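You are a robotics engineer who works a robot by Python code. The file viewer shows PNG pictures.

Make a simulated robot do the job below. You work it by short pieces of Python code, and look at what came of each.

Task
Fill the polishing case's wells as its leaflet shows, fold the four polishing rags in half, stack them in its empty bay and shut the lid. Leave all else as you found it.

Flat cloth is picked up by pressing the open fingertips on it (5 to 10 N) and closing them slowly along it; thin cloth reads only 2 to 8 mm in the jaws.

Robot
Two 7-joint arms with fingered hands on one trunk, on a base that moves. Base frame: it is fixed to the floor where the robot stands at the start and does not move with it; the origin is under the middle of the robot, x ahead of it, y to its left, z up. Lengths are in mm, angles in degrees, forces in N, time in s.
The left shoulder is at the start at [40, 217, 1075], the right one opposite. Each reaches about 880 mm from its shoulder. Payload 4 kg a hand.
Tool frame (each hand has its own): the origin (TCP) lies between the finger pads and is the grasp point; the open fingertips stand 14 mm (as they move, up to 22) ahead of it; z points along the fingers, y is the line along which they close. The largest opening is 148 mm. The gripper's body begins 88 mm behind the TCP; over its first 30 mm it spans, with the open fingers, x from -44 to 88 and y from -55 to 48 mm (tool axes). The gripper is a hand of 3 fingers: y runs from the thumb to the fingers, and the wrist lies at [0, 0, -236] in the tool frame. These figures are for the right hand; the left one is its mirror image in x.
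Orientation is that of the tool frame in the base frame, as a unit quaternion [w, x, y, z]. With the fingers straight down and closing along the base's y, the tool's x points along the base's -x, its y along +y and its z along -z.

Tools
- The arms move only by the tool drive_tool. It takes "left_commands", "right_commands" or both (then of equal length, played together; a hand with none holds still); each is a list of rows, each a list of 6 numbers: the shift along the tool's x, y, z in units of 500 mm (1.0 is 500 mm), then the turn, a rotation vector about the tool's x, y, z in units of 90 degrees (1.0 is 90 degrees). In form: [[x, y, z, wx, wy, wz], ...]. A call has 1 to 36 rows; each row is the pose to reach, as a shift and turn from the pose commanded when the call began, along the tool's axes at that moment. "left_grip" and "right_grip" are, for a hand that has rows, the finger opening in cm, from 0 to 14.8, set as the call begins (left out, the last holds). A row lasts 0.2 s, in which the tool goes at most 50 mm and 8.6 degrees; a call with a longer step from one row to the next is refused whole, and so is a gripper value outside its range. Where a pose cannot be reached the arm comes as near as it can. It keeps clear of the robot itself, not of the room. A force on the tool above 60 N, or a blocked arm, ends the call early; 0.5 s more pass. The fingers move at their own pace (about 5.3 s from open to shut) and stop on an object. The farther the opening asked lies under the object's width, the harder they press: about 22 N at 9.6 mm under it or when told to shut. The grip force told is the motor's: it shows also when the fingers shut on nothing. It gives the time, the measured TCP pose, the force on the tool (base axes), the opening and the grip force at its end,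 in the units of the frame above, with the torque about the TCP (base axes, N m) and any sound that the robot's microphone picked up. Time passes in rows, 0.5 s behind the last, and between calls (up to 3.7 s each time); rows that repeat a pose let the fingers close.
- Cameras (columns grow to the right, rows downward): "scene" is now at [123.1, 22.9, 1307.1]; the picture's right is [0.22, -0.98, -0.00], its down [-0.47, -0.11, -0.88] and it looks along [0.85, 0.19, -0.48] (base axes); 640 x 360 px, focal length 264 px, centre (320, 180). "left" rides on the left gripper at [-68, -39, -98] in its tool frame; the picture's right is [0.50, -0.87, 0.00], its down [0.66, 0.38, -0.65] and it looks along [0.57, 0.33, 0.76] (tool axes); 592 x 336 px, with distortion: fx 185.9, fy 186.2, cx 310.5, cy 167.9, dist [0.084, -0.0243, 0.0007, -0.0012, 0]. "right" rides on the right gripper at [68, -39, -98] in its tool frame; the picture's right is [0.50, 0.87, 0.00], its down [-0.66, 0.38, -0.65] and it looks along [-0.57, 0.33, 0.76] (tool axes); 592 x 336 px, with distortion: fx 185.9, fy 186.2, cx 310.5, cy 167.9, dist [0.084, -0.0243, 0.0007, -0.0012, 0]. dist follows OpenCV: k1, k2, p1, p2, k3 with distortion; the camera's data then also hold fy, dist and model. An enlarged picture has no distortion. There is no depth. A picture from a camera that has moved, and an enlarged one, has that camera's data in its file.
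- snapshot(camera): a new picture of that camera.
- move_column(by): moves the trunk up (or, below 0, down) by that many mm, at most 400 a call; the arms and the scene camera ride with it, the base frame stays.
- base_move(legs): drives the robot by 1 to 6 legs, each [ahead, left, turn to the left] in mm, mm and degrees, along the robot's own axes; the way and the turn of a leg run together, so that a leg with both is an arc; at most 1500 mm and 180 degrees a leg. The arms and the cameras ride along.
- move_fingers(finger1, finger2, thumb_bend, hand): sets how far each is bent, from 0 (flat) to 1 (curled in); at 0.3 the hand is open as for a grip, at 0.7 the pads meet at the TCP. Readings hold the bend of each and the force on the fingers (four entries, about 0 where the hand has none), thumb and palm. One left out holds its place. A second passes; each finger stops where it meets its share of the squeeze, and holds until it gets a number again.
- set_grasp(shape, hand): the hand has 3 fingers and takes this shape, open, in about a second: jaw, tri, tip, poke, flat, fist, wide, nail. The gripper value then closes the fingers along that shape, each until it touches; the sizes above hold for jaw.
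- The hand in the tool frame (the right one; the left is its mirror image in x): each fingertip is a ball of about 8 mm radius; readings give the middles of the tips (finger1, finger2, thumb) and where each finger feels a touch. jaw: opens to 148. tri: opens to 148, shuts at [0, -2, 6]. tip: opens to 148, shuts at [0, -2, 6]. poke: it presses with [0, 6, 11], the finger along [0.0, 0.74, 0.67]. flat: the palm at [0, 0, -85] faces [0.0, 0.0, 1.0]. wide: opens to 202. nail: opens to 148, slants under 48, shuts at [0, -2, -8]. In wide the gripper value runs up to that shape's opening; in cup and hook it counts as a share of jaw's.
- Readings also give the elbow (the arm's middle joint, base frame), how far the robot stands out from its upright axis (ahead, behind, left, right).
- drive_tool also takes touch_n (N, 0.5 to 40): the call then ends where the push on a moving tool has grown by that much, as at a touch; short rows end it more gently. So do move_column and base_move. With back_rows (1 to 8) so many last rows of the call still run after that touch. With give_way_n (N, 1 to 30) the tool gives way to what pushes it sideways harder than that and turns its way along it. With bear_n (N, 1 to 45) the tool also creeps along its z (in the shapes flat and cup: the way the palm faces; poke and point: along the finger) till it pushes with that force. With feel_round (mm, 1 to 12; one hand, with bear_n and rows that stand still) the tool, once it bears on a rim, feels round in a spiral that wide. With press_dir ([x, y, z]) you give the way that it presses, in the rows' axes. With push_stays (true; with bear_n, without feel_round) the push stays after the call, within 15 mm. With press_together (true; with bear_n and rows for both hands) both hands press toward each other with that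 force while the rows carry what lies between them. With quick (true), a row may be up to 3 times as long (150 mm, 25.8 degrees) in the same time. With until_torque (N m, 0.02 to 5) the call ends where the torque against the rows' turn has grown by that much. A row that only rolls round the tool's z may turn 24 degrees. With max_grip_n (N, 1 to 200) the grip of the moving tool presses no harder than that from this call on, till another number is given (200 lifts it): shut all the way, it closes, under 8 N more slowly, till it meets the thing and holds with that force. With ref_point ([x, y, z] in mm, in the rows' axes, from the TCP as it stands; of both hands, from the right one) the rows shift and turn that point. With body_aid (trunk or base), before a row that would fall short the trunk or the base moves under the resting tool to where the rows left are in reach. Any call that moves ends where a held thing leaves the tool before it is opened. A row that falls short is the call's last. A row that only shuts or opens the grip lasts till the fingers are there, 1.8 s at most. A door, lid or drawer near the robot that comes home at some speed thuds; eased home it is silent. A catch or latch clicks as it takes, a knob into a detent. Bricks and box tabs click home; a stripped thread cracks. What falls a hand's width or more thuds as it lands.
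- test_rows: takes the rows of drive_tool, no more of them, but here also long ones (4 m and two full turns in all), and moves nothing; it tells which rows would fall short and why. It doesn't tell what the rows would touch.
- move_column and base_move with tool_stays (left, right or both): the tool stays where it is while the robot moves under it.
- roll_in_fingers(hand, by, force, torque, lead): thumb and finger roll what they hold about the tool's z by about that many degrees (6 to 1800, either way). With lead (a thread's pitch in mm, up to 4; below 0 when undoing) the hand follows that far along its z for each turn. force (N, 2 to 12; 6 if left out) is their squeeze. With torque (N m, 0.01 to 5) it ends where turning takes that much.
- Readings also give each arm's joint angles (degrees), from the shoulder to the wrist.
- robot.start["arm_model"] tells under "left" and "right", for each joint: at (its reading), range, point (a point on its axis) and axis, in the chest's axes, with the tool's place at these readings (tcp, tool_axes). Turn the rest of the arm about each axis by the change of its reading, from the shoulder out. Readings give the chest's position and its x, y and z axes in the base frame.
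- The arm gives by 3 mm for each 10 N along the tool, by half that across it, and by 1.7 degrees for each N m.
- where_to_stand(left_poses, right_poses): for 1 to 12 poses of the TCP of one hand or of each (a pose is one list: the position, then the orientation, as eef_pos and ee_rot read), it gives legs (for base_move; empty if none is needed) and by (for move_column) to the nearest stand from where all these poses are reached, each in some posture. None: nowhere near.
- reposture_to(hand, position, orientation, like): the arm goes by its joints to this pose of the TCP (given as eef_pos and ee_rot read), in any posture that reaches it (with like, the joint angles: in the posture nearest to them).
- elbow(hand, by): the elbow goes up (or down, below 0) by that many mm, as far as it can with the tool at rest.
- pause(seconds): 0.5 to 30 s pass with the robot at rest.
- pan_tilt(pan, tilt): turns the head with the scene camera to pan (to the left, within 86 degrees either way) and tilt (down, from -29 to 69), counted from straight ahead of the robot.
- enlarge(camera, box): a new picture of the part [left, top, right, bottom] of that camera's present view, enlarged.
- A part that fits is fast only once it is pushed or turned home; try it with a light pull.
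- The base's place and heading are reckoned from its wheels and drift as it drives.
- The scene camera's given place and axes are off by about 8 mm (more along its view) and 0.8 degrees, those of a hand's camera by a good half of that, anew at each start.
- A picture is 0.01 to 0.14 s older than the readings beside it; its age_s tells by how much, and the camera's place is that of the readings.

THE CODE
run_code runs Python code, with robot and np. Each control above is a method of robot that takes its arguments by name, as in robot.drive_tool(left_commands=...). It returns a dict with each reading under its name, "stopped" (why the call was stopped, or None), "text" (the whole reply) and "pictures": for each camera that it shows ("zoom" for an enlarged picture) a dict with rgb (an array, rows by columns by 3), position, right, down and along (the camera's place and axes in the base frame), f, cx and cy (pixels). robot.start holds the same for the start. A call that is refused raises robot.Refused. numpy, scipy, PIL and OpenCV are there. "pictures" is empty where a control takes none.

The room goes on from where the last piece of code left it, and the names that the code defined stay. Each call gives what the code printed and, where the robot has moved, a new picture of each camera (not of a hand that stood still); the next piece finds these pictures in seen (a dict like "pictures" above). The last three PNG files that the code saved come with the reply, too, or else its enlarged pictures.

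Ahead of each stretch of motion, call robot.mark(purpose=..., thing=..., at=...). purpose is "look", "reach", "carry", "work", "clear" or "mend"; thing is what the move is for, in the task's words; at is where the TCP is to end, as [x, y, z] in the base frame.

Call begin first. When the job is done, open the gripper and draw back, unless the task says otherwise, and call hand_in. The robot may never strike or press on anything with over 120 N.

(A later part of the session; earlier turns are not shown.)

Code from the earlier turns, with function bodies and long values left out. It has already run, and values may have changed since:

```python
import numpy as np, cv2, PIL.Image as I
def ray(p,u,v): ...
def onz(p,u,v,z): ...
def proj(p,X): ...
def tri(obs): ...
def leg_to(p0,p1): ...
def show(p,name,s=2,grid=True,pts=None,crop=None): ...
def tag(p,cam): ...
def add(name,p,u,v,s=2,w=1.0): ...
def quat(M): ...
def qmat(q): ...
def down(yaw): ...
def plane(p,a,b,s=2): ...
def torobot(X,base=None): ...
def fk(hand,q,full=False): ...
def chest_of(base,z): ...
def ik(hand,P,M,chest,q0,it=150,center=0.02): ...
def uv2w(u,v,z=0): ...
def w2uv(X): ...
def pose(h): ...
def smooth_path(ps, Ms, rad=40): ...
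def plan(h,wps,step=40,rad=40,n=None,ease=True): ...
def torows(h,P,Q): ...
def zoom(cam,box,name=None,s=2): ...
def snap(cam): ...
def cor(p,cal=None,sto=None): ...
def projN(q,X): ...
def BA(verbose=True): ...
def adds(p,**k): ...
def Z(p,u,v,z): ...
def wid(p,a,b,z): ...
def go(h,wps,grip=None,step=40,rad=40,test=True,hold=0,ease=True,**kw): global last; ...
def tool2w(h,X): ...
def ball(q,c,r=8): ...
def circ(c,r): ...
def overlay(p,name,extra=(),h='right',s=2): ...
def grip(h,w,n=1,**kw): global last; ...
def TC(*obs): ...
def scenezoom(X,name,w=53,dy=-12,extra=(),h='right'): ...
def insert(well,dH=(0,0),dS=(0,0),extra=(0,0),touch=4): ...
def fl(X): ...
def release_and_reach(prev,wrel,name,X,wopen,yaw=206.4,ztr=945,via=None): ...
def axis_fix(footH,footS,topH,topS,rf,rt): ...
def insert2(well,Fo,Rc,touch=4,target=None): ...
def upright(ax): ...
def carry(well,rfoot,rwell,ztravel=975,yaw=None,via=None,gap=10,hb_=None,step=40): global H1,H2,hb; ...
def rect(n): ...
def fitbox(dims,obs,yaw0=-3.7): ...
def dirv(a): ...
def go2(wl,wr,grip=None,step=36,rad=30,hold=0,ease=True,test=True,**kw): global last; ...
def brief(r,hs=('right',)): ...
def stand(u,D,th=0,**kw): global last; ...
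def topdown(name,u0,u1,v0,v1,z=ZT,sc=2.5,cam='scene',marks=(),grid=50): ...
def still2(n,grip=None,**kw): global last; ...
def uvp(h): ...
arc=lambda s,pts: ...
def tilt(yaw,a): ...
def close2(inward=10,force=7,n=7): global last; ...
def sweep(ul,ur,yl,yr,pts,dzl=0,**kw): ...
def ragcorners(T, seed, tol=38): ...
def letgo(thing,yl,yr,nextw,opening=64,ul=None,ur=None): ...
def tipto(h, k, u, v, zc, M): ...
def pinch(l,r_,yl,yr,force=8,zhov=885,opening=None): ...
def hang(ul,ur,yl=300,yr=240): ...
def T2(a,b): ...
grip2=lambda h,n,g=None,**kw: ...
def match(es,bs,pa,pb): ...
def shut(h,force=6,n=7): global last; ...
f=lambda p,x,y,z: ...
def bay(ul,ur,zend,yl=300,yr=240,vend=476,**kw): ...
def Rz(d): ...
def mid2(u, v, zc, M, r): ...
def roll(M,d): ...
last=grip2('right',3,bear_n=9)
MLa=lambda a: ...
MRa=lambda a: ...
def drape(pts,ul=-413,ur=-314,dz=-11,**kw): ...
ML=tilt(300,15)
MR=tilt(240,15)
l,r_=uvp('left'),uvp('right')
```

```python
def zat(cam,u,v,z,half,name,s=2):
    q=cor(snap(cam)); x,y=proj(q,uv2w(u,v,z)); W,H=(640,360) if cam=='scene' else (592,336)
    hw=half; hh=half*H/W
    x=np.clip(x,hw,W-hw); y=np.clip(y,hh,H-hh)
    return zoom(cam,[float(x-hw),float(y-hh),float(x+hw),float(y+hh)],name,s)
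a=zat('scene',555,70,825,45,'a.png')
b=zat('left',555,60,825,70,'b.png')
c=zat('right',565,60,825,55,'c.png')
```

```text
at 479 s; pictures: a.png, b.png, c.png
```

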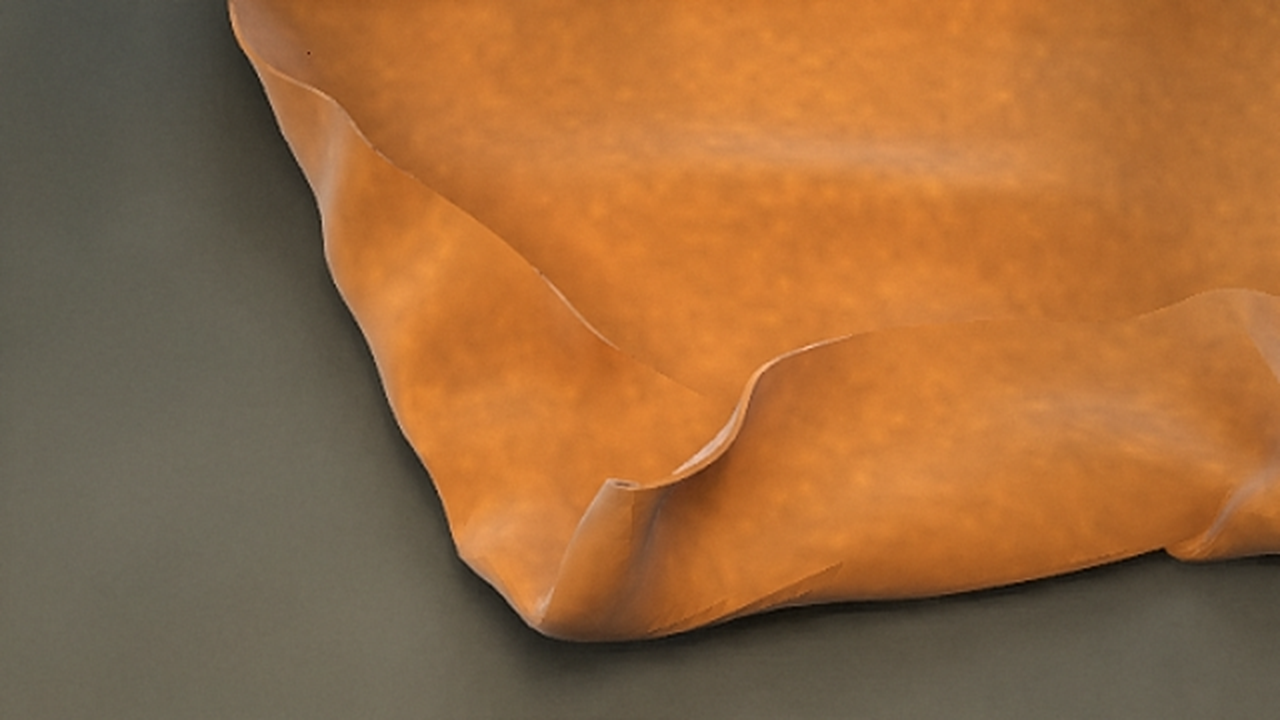

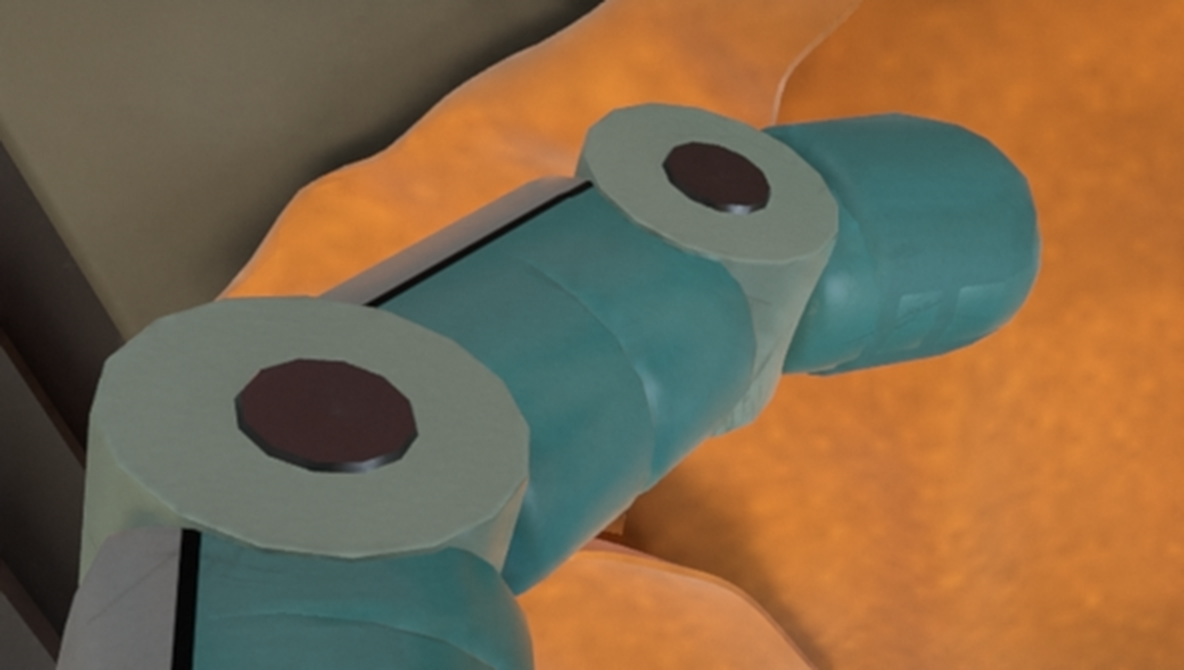

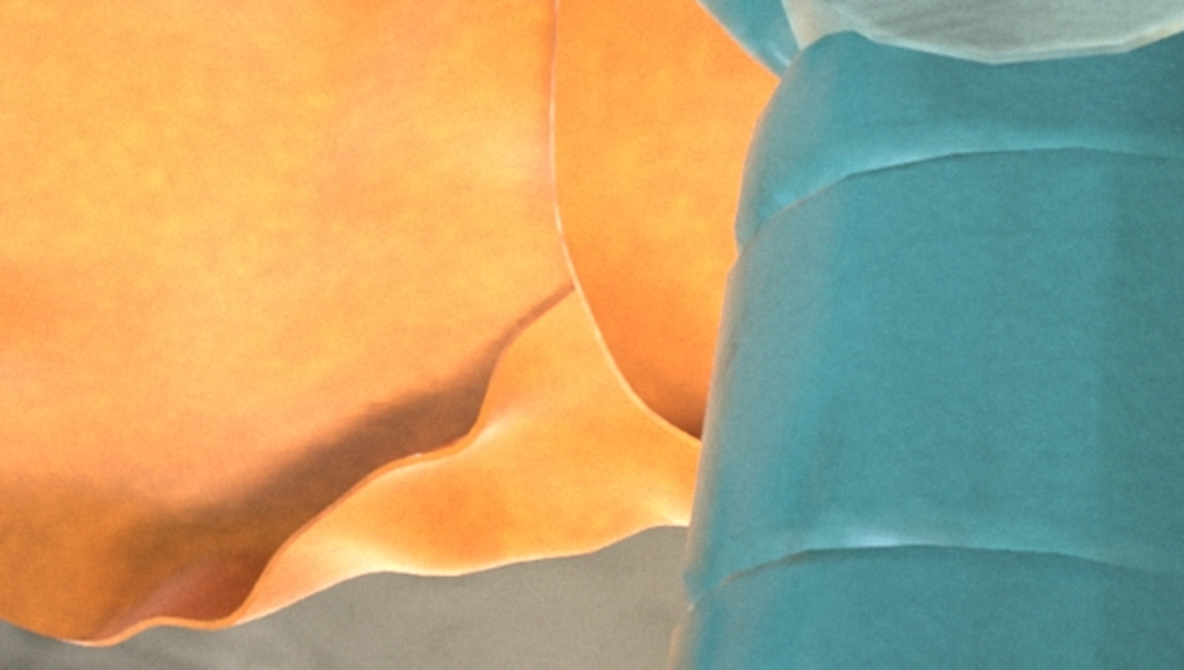

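```python
ML=tilt(300,15); MR=tilt(240,15)
robot.mark(purpose='reach',thing='orange polishing rag',at=list(map(float,tipto('left',0,542,69,829.3,ML)[0])))
go2([tipto('left',0,541,72,866,ML),tipto('left',0,542,69,829.3,ML)],[tipto('right',0,685,80,866,MR),tipto('right',0,685,79,828.8,MR)],step=24,rad=15)
robot.mark(purpose='work',thing='orange polishing rag',at=list(map(float,tipto('left',0,535,174,829.3,ML)[0])))
go2([tipto('left',0,u,v,829.3,ML) for u,v in ((560,92),(567,122),(558,152),(535,174))],[tipto('right',0,702,104,828.8,MR)],step=8,rad=15,ease=False)
td=topdown('td.png',430,790,-20,300,z=822,sc=3)
```

```text
t 480.5 stopped: None []
  left uv [559.9  93.9 843.1] F [-7.1, -6.7, 3.8] w 57.8 gf 0.0 ff [0.0, 0.0, 0.1, 0.1, 0.0, 0.0] 
    tips [[-29.8, 16.8, 4.9], [33.3, 21.5, 5.8], [-0.4, -35.6, 6.0]] q [81.0, 22.0, -99.0, 124.0, -153.0, 106.0, 100.0] chest z 1165.3
  right uv [668.8 108.1 844.4] F [5.8, 5.1, 2.4] w 56.5 gf 0.1 ff [0.0, 0.0, 0.0, 0.1, 0.0, 0.0] 
    tips [[31.0, 18.0, 6.4], [-34.9, 18.4, 6.3], [0.2, -36.2, 6.2]] q [81.0, 24.0, -98.0, 122.0, -151.0, 104.0, 98.0] chest z 1165.3
t 484.3 stopped: stopped in row 12 (left hand): the force on the tool passed its limit at 62 N (the readings are from after the stop) (hand on the other arm); the commanded pose is now the measured one ['stops so far: 1, the hardest at 62 N']
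  left uv [582.2 144.2 842.8] F [-3.9, -11.0, 3.9] w 54.6 gf 0.0 ff [0.1, 0.0, 0.0, 0.0, 0.1, 0.0] 
    tips [[-27.3, 13.1, 5.5], [31.8, 17.0, 4.9], [-0.4, -35.6, 6.0]] q [106.0, 10.0, -131.0, 115.0, -130.0, 60.0, 122.0] chest z 1166.1
  right uv [685.  143.8 845.2] F [5.5, 12.3, 1.9] w 57.6 gf 0.1 ff [0.0, 0.0, 0.0, 0.0, 0.1, 0.0] 
    tips [[31.8, 17.9, 5.4], [-36.4, 21.7, 6.2], [0.2, -36.2, 6.2]] q [80.0, 26.0, -94.0, 113.0, -144.0, 102.0, 95.0] chest z 1166.1
at 485 s; hardest force stop 62 N; pictures: scene, right, left, td.png
```

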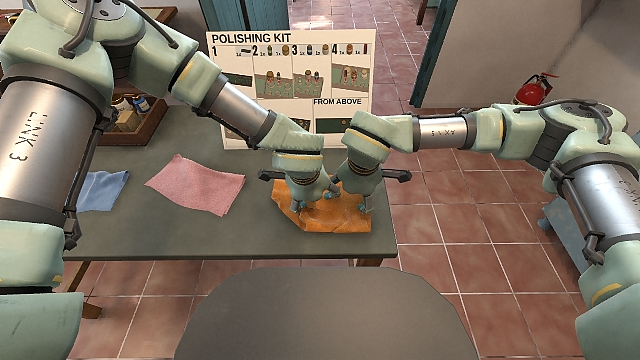

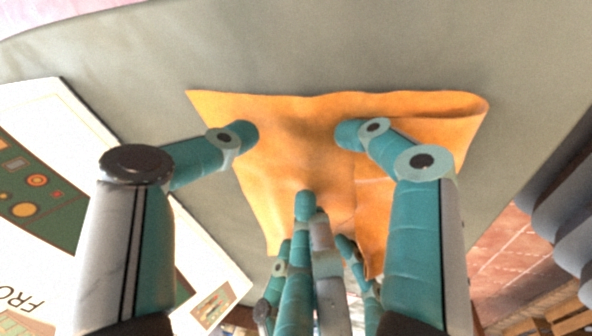

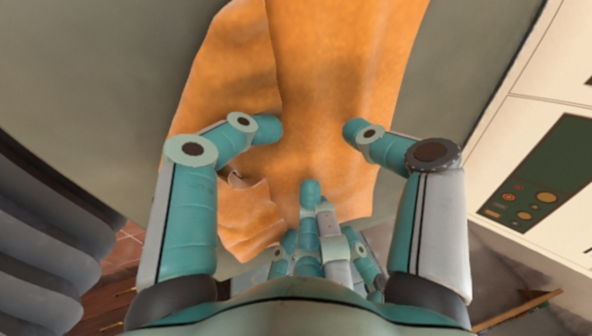

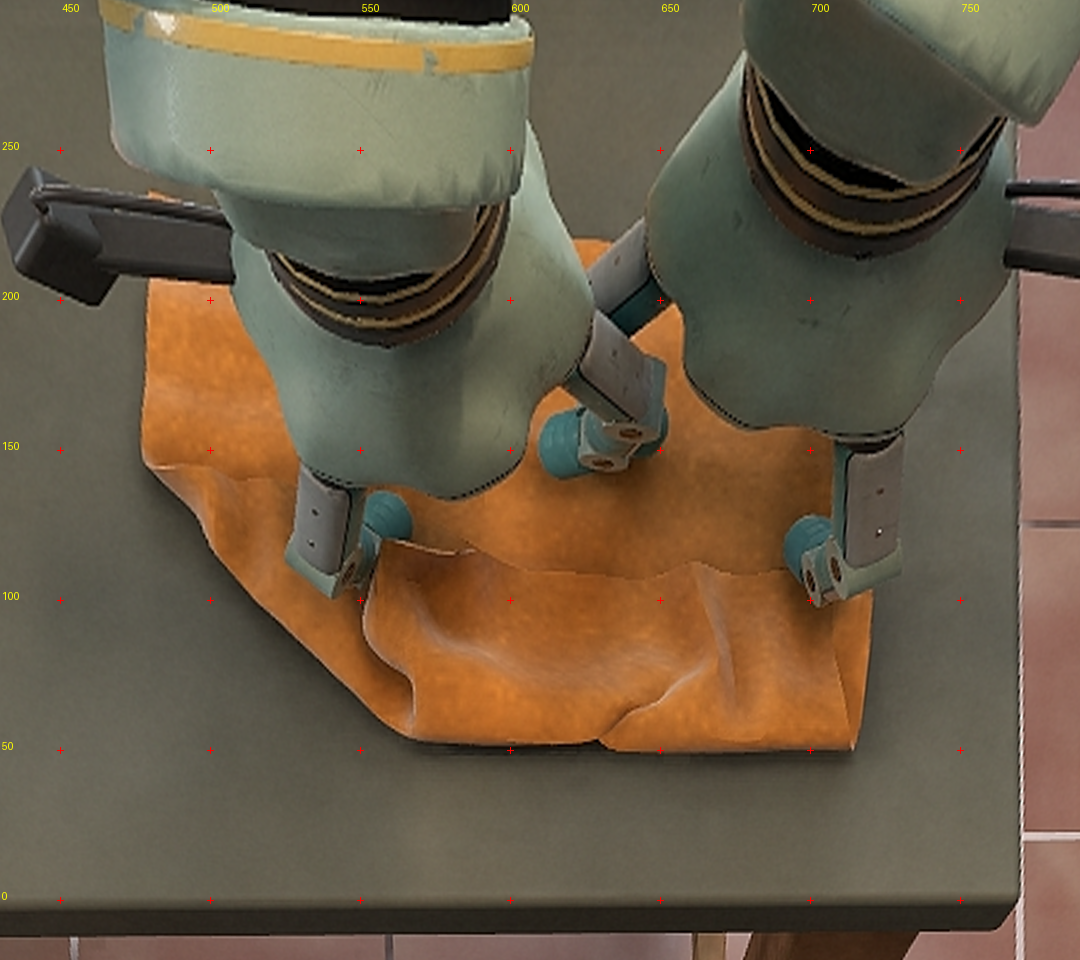

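```python
def tipuv(h,k):
    p,M=pose(h); return np.round(w2uv(p+M@np.array(last[h+'_fingertips'][k],float)),1)
print([tipuv(h,k) for h in ('left','right') for k in range(3)])
MR2=tilt(210,15)
t0=tipuv('right',0)
robot.mark(purpose='mend',thing='orange polishing rag',at=list(map(float,tipto('right',0,712,t0[1]+6,828.8,MR2)[0])))
go('right',[tipto('right',0,712,t0[1]+6,828.8,MR2)],step=6,ease=False)
print(last['left_contact_force'],last['left_fingertips'],[tipuv(h,k) for h in ('left','right') for k in range(3)])
td=topdown('td.png',430,790,-20,300,z=822,sc=3)
```

```text
[array([562.7, 124.5, 829.5]), array([618.4, 142.3, 839.3]), array([568. , 177.3, 846.1]), array([698.9, 111.7, 833.4]), array([642.9, 150.2, 840.5]), array([707.5, 172.8, 844.3])]
t 486.3 stopped: None ['stops so far: 1, the hardest at 62 N']
  right uv [707.3 147.  845.2] F [-3.2, -1.8, 3.8] w 54.4 gf 0.1 ff [0.0, 0.0, 0.0, 0.0, 0.0, 0.1] 
    tips [[28.8, 20.0, 5.1], [-28.7, 21.3, 5.5], [0.2, -36.2, 6.2]] q [77.0, 30.0, -92.0, 118.0, -154.0, 106.0, 113.0] chest z 1166.2
[-1.8, 3.5, 7.7] [[-32.7, 19.4, 5.9], [32.7, 14.7, 5.2], [-0.4, -35.6, 6.0]] [array([560.4, 119.6, 830.2]), array([617.4, 149.5, 842.5]), array([566.1, 180.4, 848.7]), array([705.9, 114.8, 830.5]), array([673.8, 160.7, 843.6]), array([737.8, 167.3, 844.6])]
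at 486 s; pictures: scene, right, left, td.png
```

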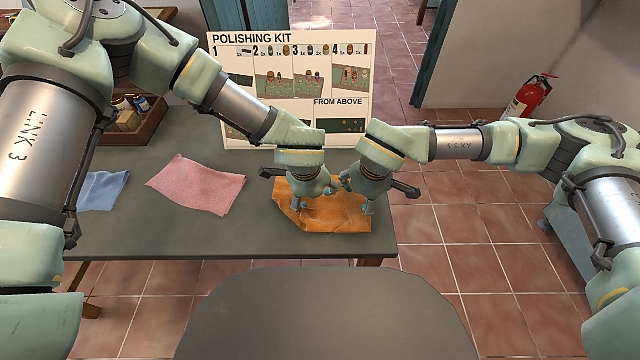

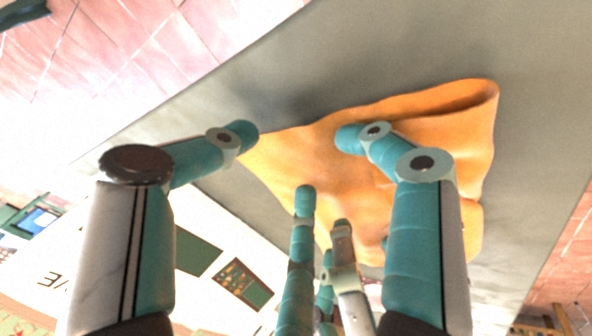

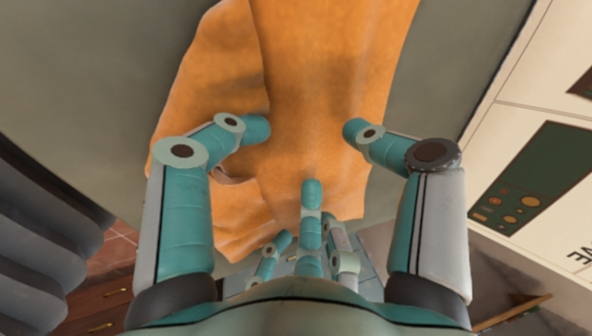

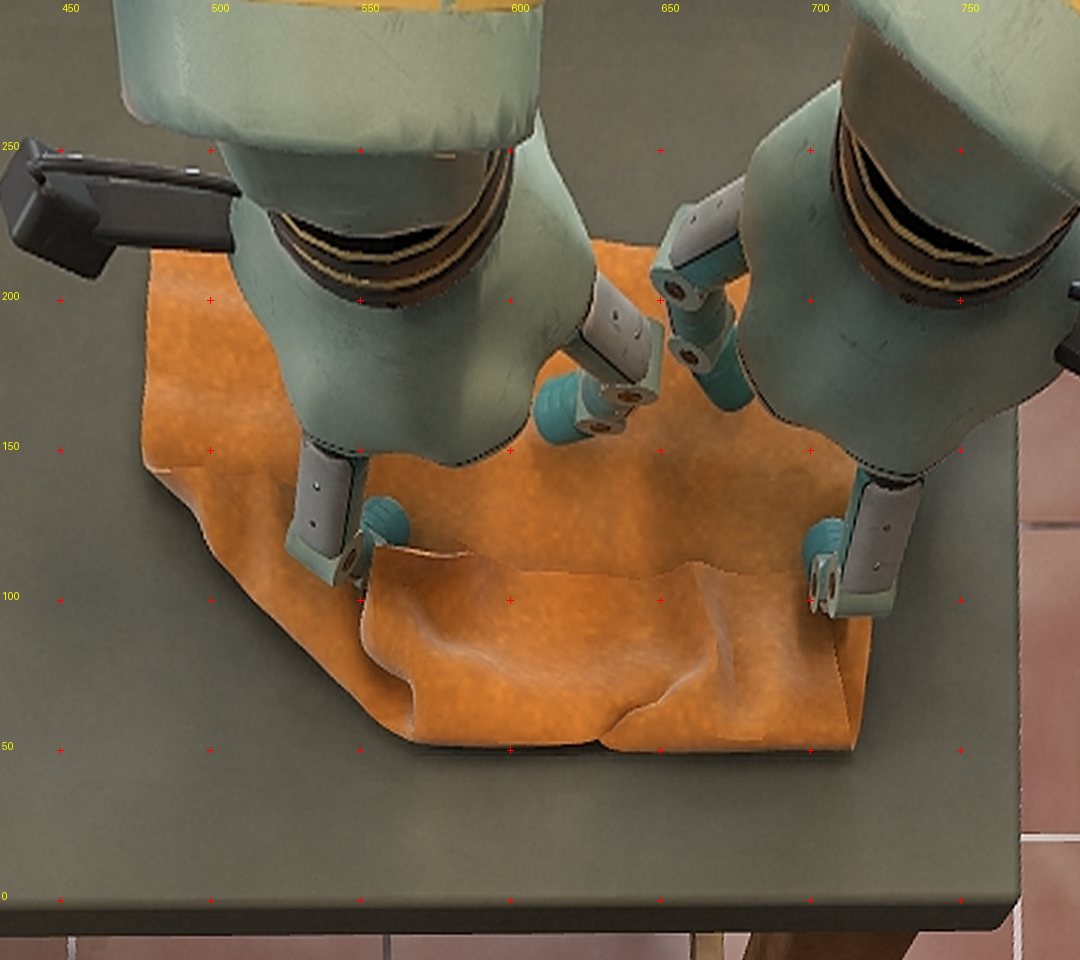

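```python
robot.mark(purpose='work',thing='orange polishing rag',at=list(map(float,tipto('left',0,520,178,829.8,ML)[0])))
go2([tipto('left',0,u,v,829.8,ML) for u,v in ((551,138),(538,161),(520,178))],[tipto('right',0,712,140,829.3,MR2)],step=7,rad=15,ease=False)
print([tipuv(h,k) for h in ('left','right') for k in range(3)])
td=topdown('td.png',430,790,-20,300,z=822,sc=3)
```

```text
t 489.2 stopped: None ['stops so far: 1, the hardest at 62 N']
  left uv [541.1 205.5 842.9] F [2.0, -2.4, 7.1] w 55.8 gf 0.0 ff [0.1, 0.1, 0.0, 0.0, 0.0, 0.0] 
    tips [[-28.5, 18.1, 5.5], [30.5, 16.6, 6.1], [-0.4, -35.6, 6.0]] q [104.0, 15.0, -129.0, 102.0, -117.0, 61.0, 105.0] chest z 1166.5
  right uv [715.9 170.1 844.7] F [-1.4, -6.7, 8.0] w 53.8 gf 0.2 ff [0.0, 0.1, 0.1, 0.0, 0.1, 0.1] 
    tips [[31.3, 15.9, 7.2], [-31.2, 18.4, 6.7], [0.2, -36.2, 6.2]] q [77.0, 30.0, -90.0, 112.0, -150.0, 104.0, 110.0] chest z 1166.5
[array([525.7, 177.8, 829.9]), array([575.8, 208.1, 837.5]), array([522.7, 236.5, 844.7]), array([717.8, 137.9, 829.1]), array([684.4, 189. , 842.5]), array([747.4, 189. , 843.3])]
at 489 s; pictures: scene, right, left, td.png
```

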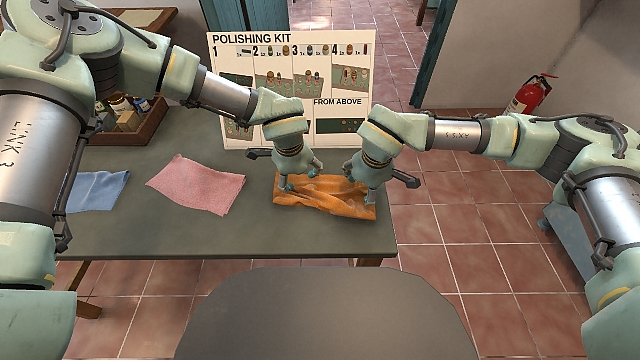

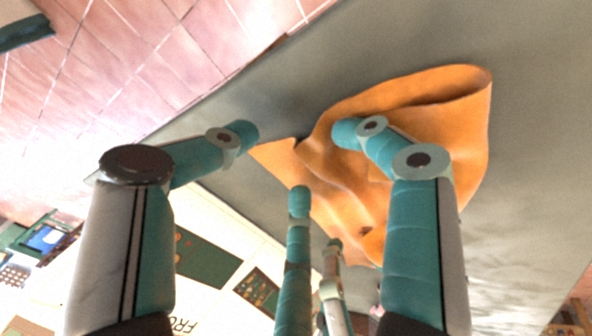

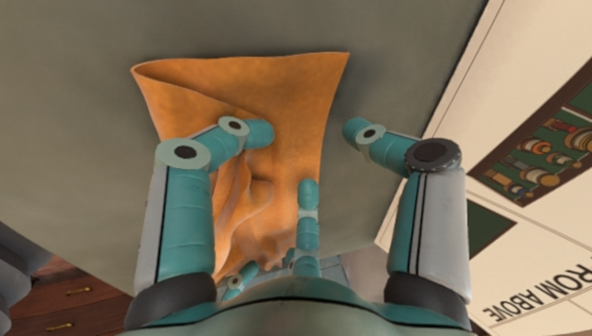

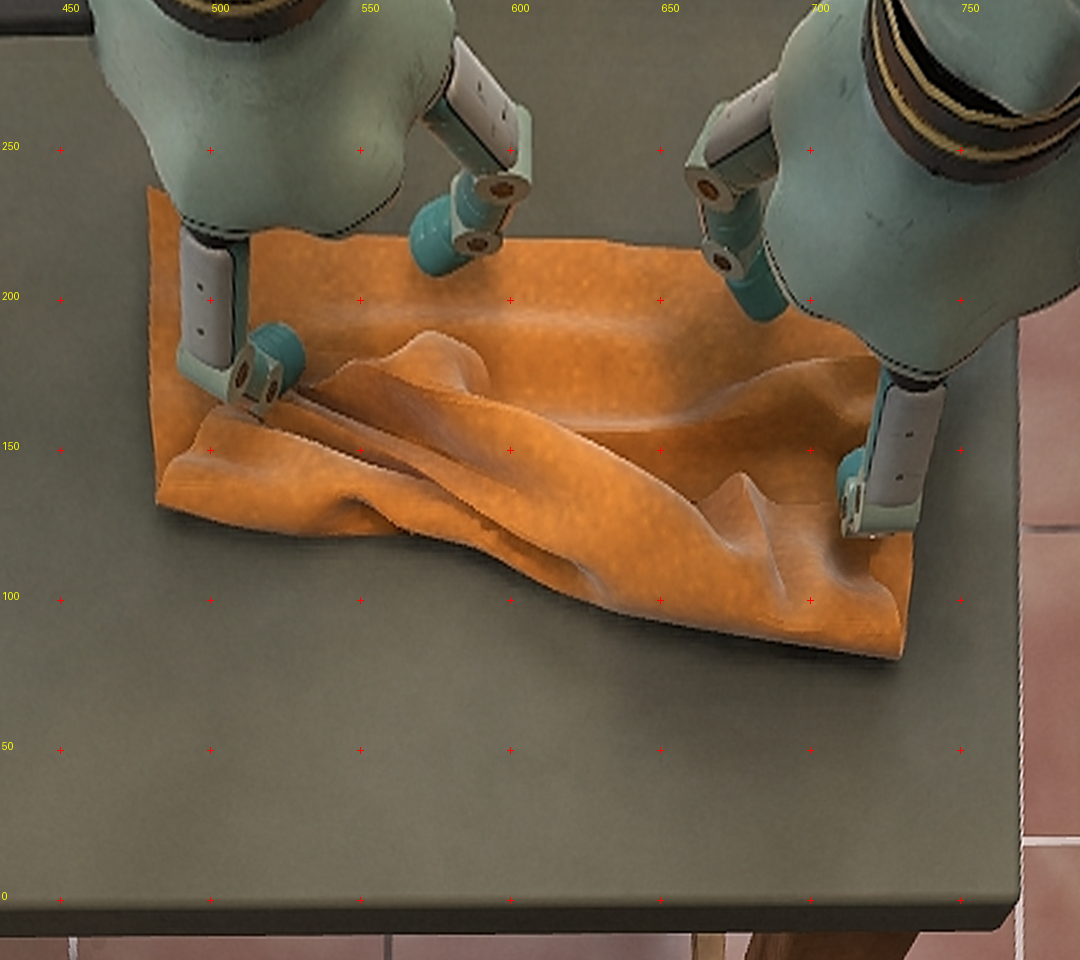

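```python
a=zat('scene',560,165,825,45,'a.png')
b=zat('left',560,170,825,70,'b.png')
c=zat('right',650,160,825,90,'c.png')
```

```text
at 489 s; pictures: a.png, b.png, c.png
```

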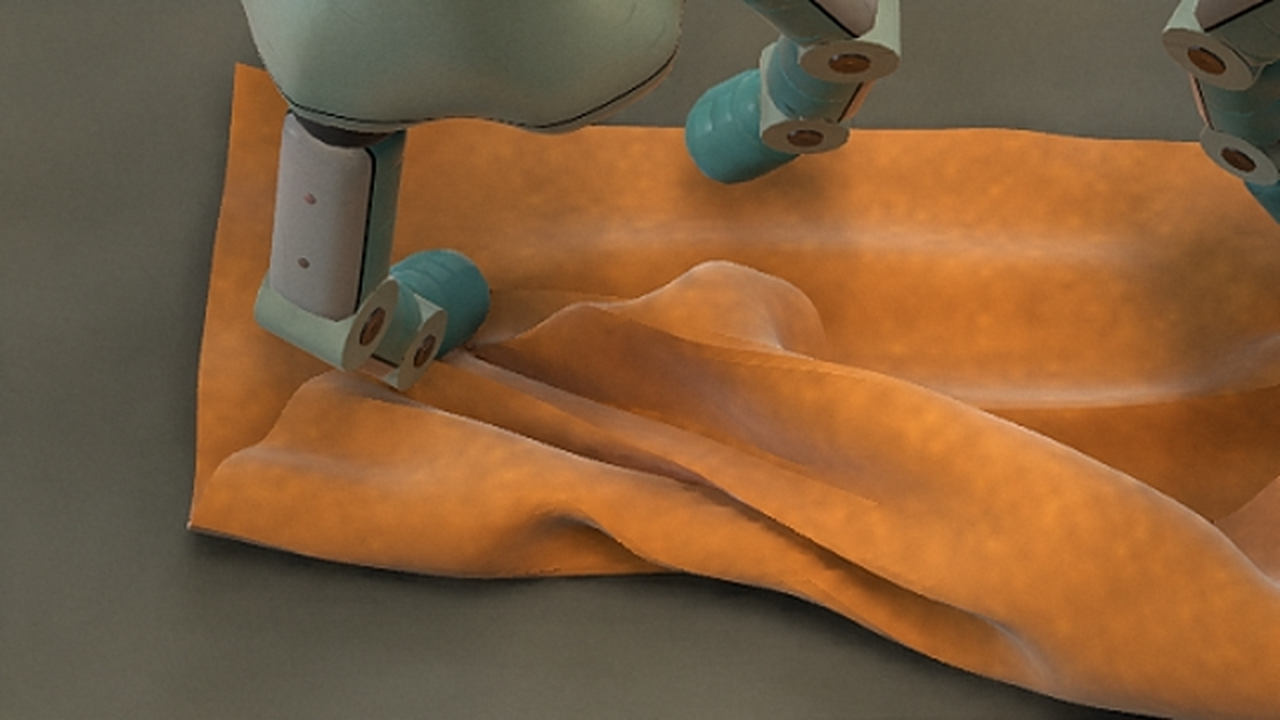

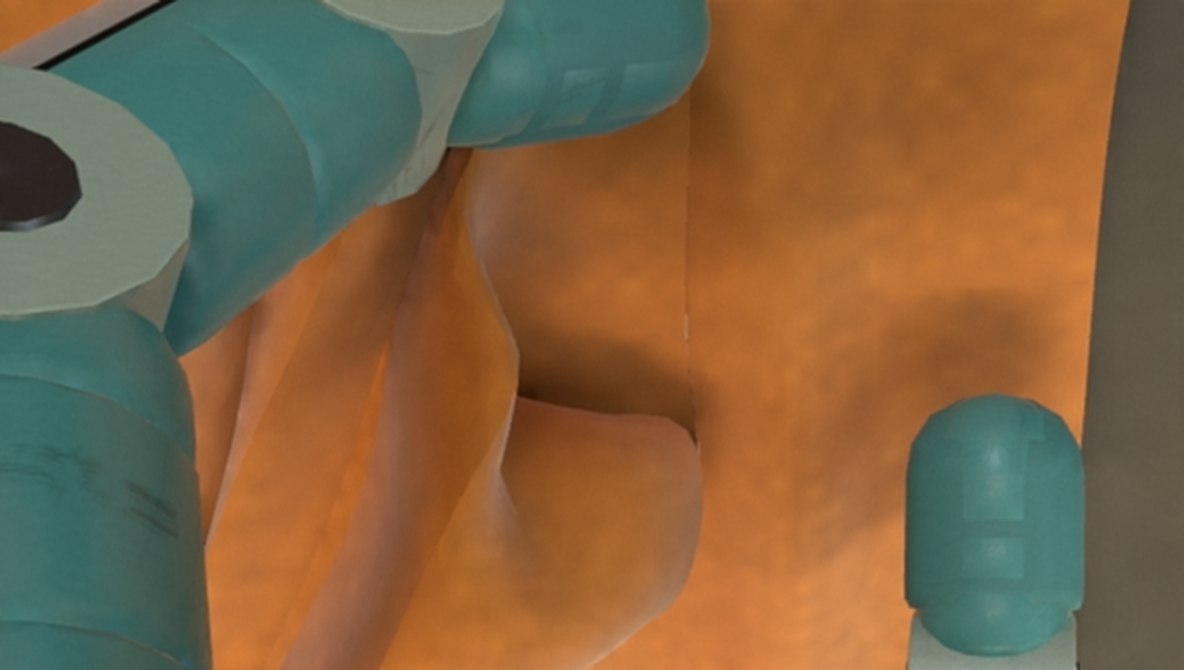

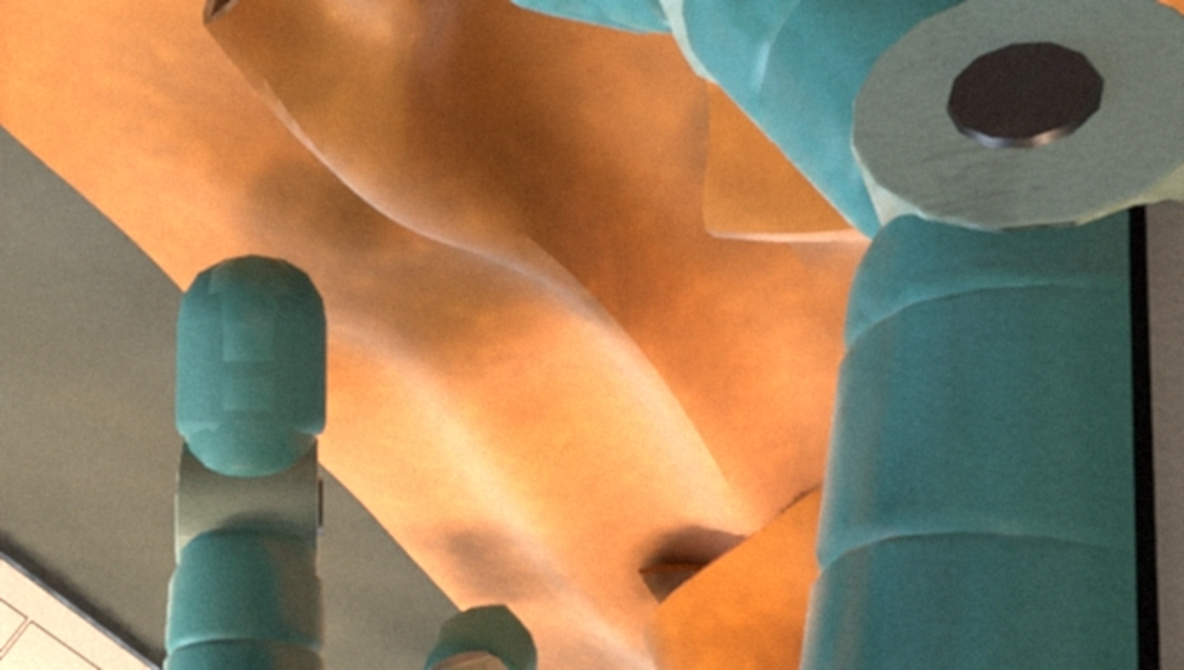

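```python
for nm,pic,pts in (('b',b,[(690,100),(690,300),(695,440),(520,400),(480,200)]),):
    for x,y in pts: print(nm,x,y,f(pic,x,y,823))
```

```text
b 690 100 [537.  183.4 823. ]
b 690 300 [559.5 180.6 823. ]
b 695 440 [578.4 178.8 823. ]
b 520 400 [568.8 163.  823. ]
b 480 200 [544.5 164.2 823. ]
at 489 s; pictures: none, as the robot has not moved
```

```python
robot.mark(purpose='mend',thing='orange polishing rag',at=list(map(float,tipto('right',0,711,115,829.0,MR2)[0])))
go('right',[tipto('right',0,711,115,829.0,MR2)],step=7,ease=False)
robot.mark(purpose='mend',thing='orange polishing rag',at=list(map(float,tipto('left',0,555,175,831,ML)[0])))
go('left',[tipto('left',0,526,184,850,ML),tipto('left',0,552,181,850,ML),tipto('left',0,555,175,831,ML)],step=14,rad=8)
print([tipuv(h,k) for h in ('left','right') for k in range(3)])
td=topdown('td.png',430,790,-20,300,z=822,sc=3)
```

```text
t 490.7 stopped: None ['stops so far: 1, the hardest at 62 N']
  right uv [711.2 151.3 843.1] F [1.2, 2.2, 3.3] w 53.4 gf 0.0 ff [0.1, 0.0, 0.0, 0.0, 0.1, 0.0] 
    tips [[27.3, 16.0, 4.9], [-31.2, 18.4, 6.7], [0.2, -36.2, 6.2]] q [76.0, 30.0, -91.0, 117.0, -154.0, 106.0, 114.0] chest z 1166.5
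t 492.6 stopped: None ['stops so far: 1, the hardest at 62 N']
  left uv [569.3 204.9 843.2] F [-0.8, -0.1, 3.2] w 56.0 gf 0.0 ff [0.0, 0.1, 0.0, 0.1, 0.0, 0.0] 
    tips [[-30.1, 17.4, 5.9], [30.5, 16.6, 6.1], [-0.4, -35.6, 6.0]] q [104.0, 11.0, -128.0, 100.0, -116.0, 62.0, 107.0] chest z 1166.6
[array([551.9, 177.4, 829.7]), array([604. , 207.3, 837.5]), array([551.1, 236.1, 845.3]), array([710.9, 120.8, 829.5]), array([679.1, 171.3, 843.2]), array([742.1, 171.2, 843.6])]
at 493 s; pictures: scene, right, left, td.png
```

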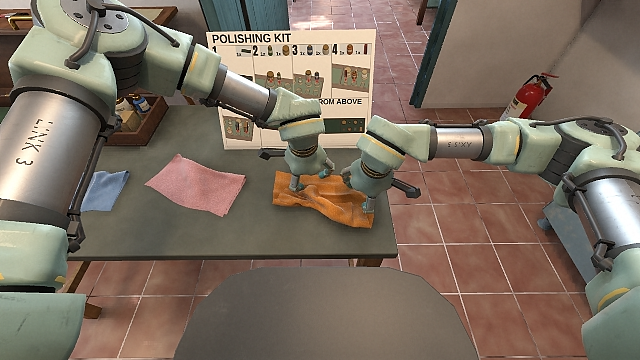

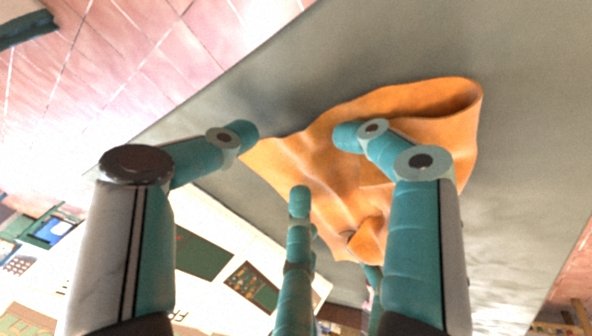

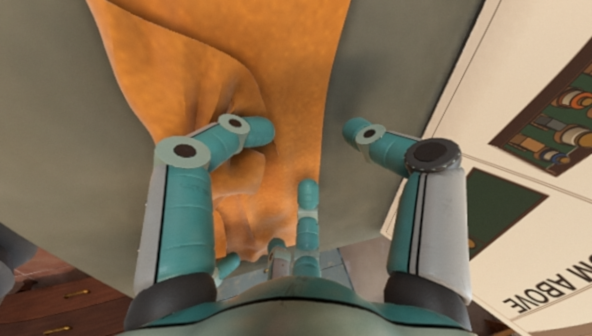

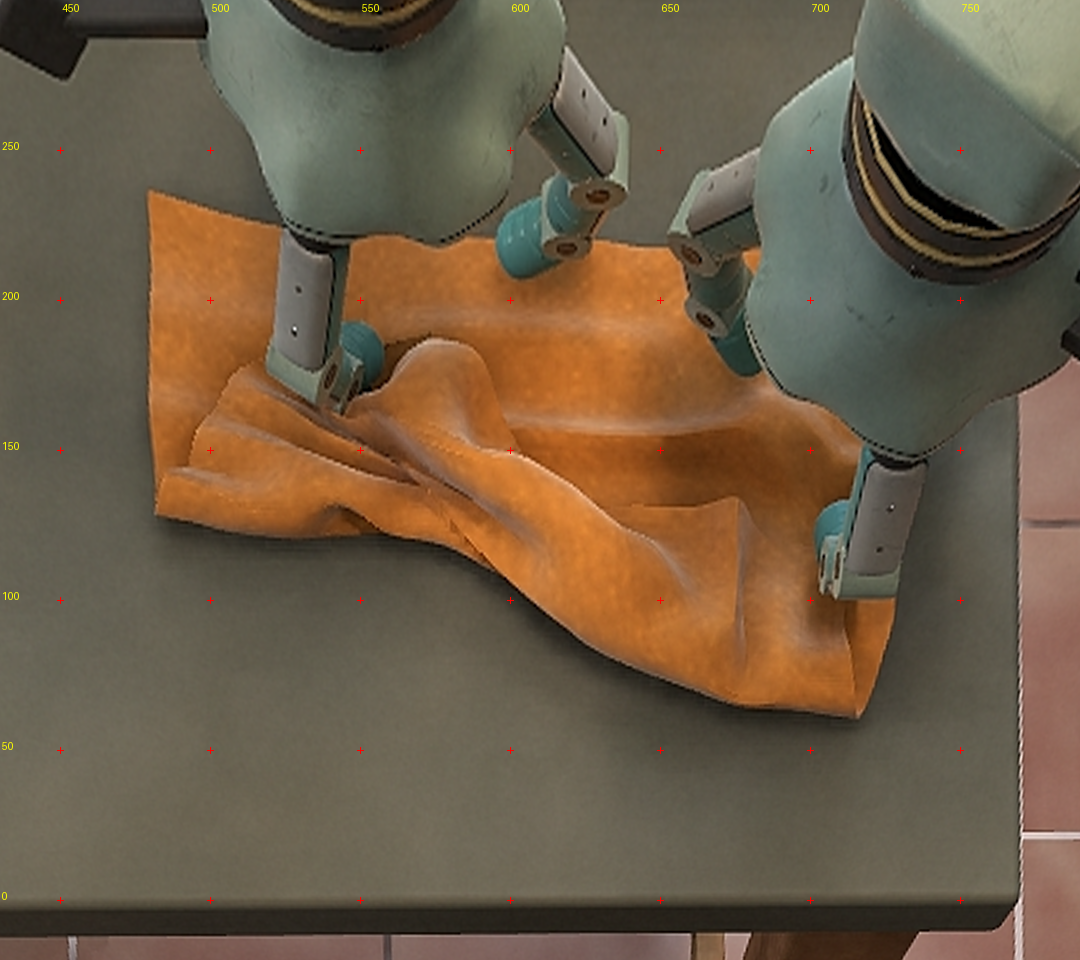

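```python
robot.mark(purpose='work',thing='orange polishing rag',at=list(map(float,tipto('left',0,492,203,831,ML)[0])))
go2([tipto('left',0,533,184,831,ML)],[tipto('right',0,712,128,830.8,MR2),tipto('right',0,719,190,830.8,MR2)],step=8,rad=5,ease=False)
td=topdown('td0.png',430,790,-20,300,z=822,sc=3)
```

```text
t 495.1 stopped: None ['stops so far: 1, the hardest at 62 N']
  left uv [550.7 211.3 844.3] F [0.8, -0.6, 2.4] w 56.2 gf 0.0 ff [0.1, 0.0, 0.1, 0.0, 0.0, 0.1] 
    tips [[-32.5, 16.8, 5.8], [30.5, 16.6, 6.1], [-0.4, -35.6, 6.0]] q [104.0, 13.0, -129.0, 100.0, -116.0, 61.0, 104.0] chest z 1166.6
  right uv [718.9 220.5 843.1] F [-0.1, 0.3, 1.1] w 53.4 gf 0.0 ff [0.0, 0.0, 0.1, 0.0, 0.1, 0.0] 
    tips [[29.2, 15.3, 5.1], [-31.2, 18.4, 6.7], [0.2, -36.2, 6.2]] q [77.0, 28.0, -89.0, 101.0, -148.0, 100.0, 103.0] chest z 1166.6
at 495 s; pictures: scene, right, left, td0.png
```

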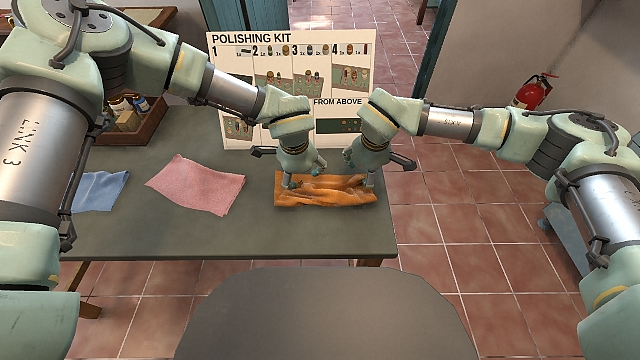

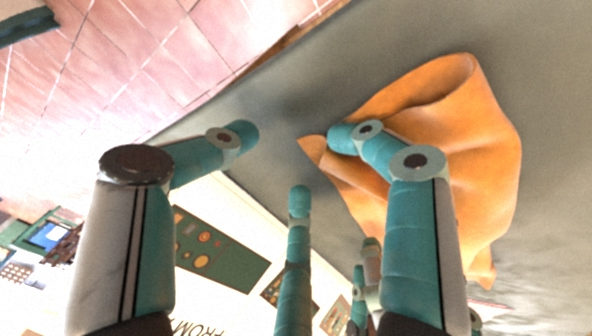

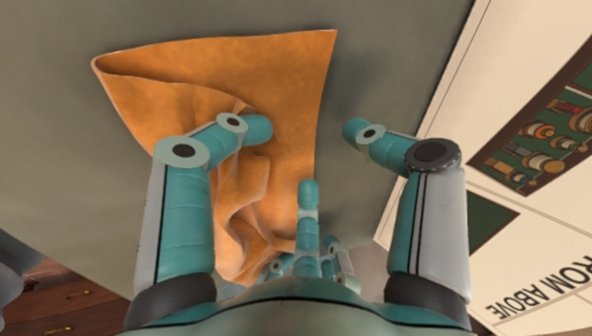

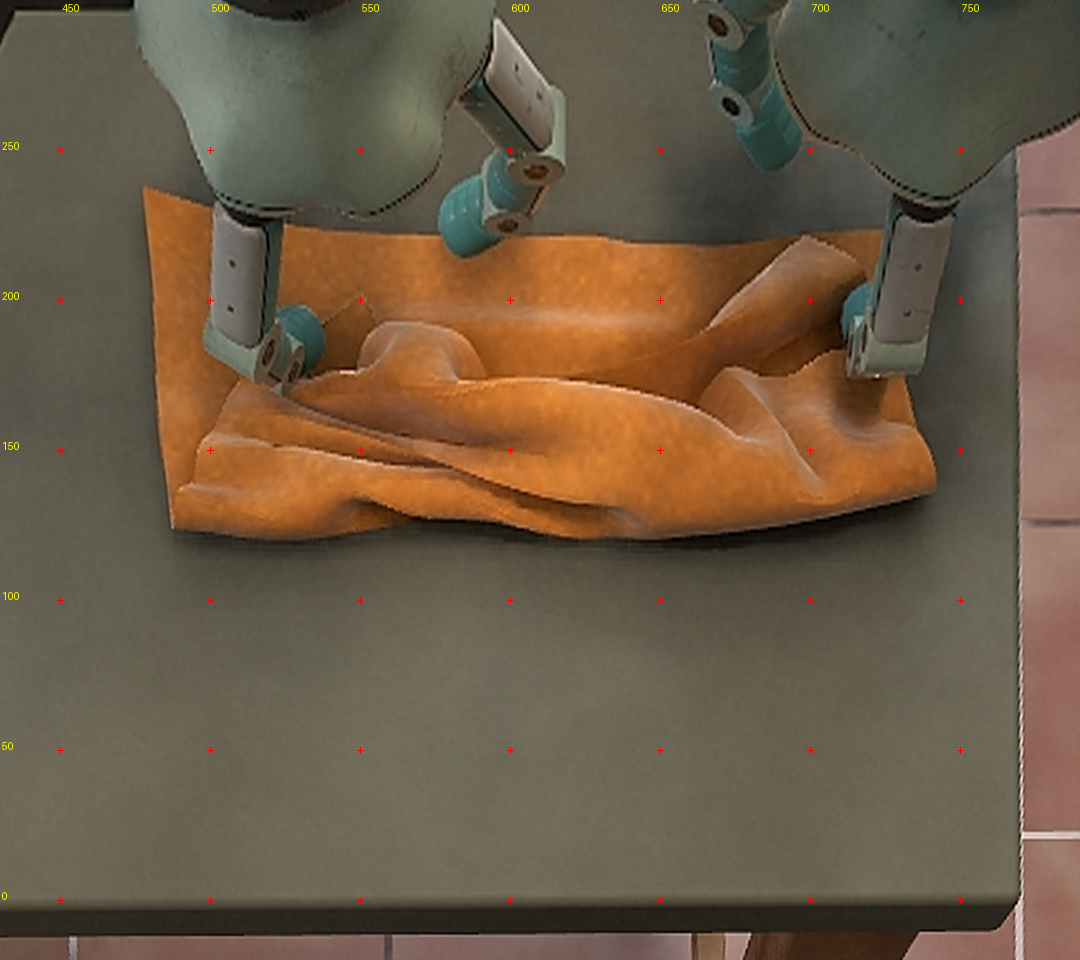

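```python
a=zat('scene',680,185,825,45,'a.png')
b=zat('left',660,185,825,60,'b.png')
c=zat('right',715,185,825,125,'c.png')
print([tipuv(h,k) for h in ('left','right') for k in range(3)])
```

```text
[array([531. , 183. , 830.8]), array([585.4, 213.7, 838.7]), array([532.6, 242.5, 846.4]), array([720.3, 190. , 829.7]), array([687.3, 239.4, 841.1]), array([750.3, 239.4, 841.9])]
at 495 s; pictures: a.png, b.png, c.png
```

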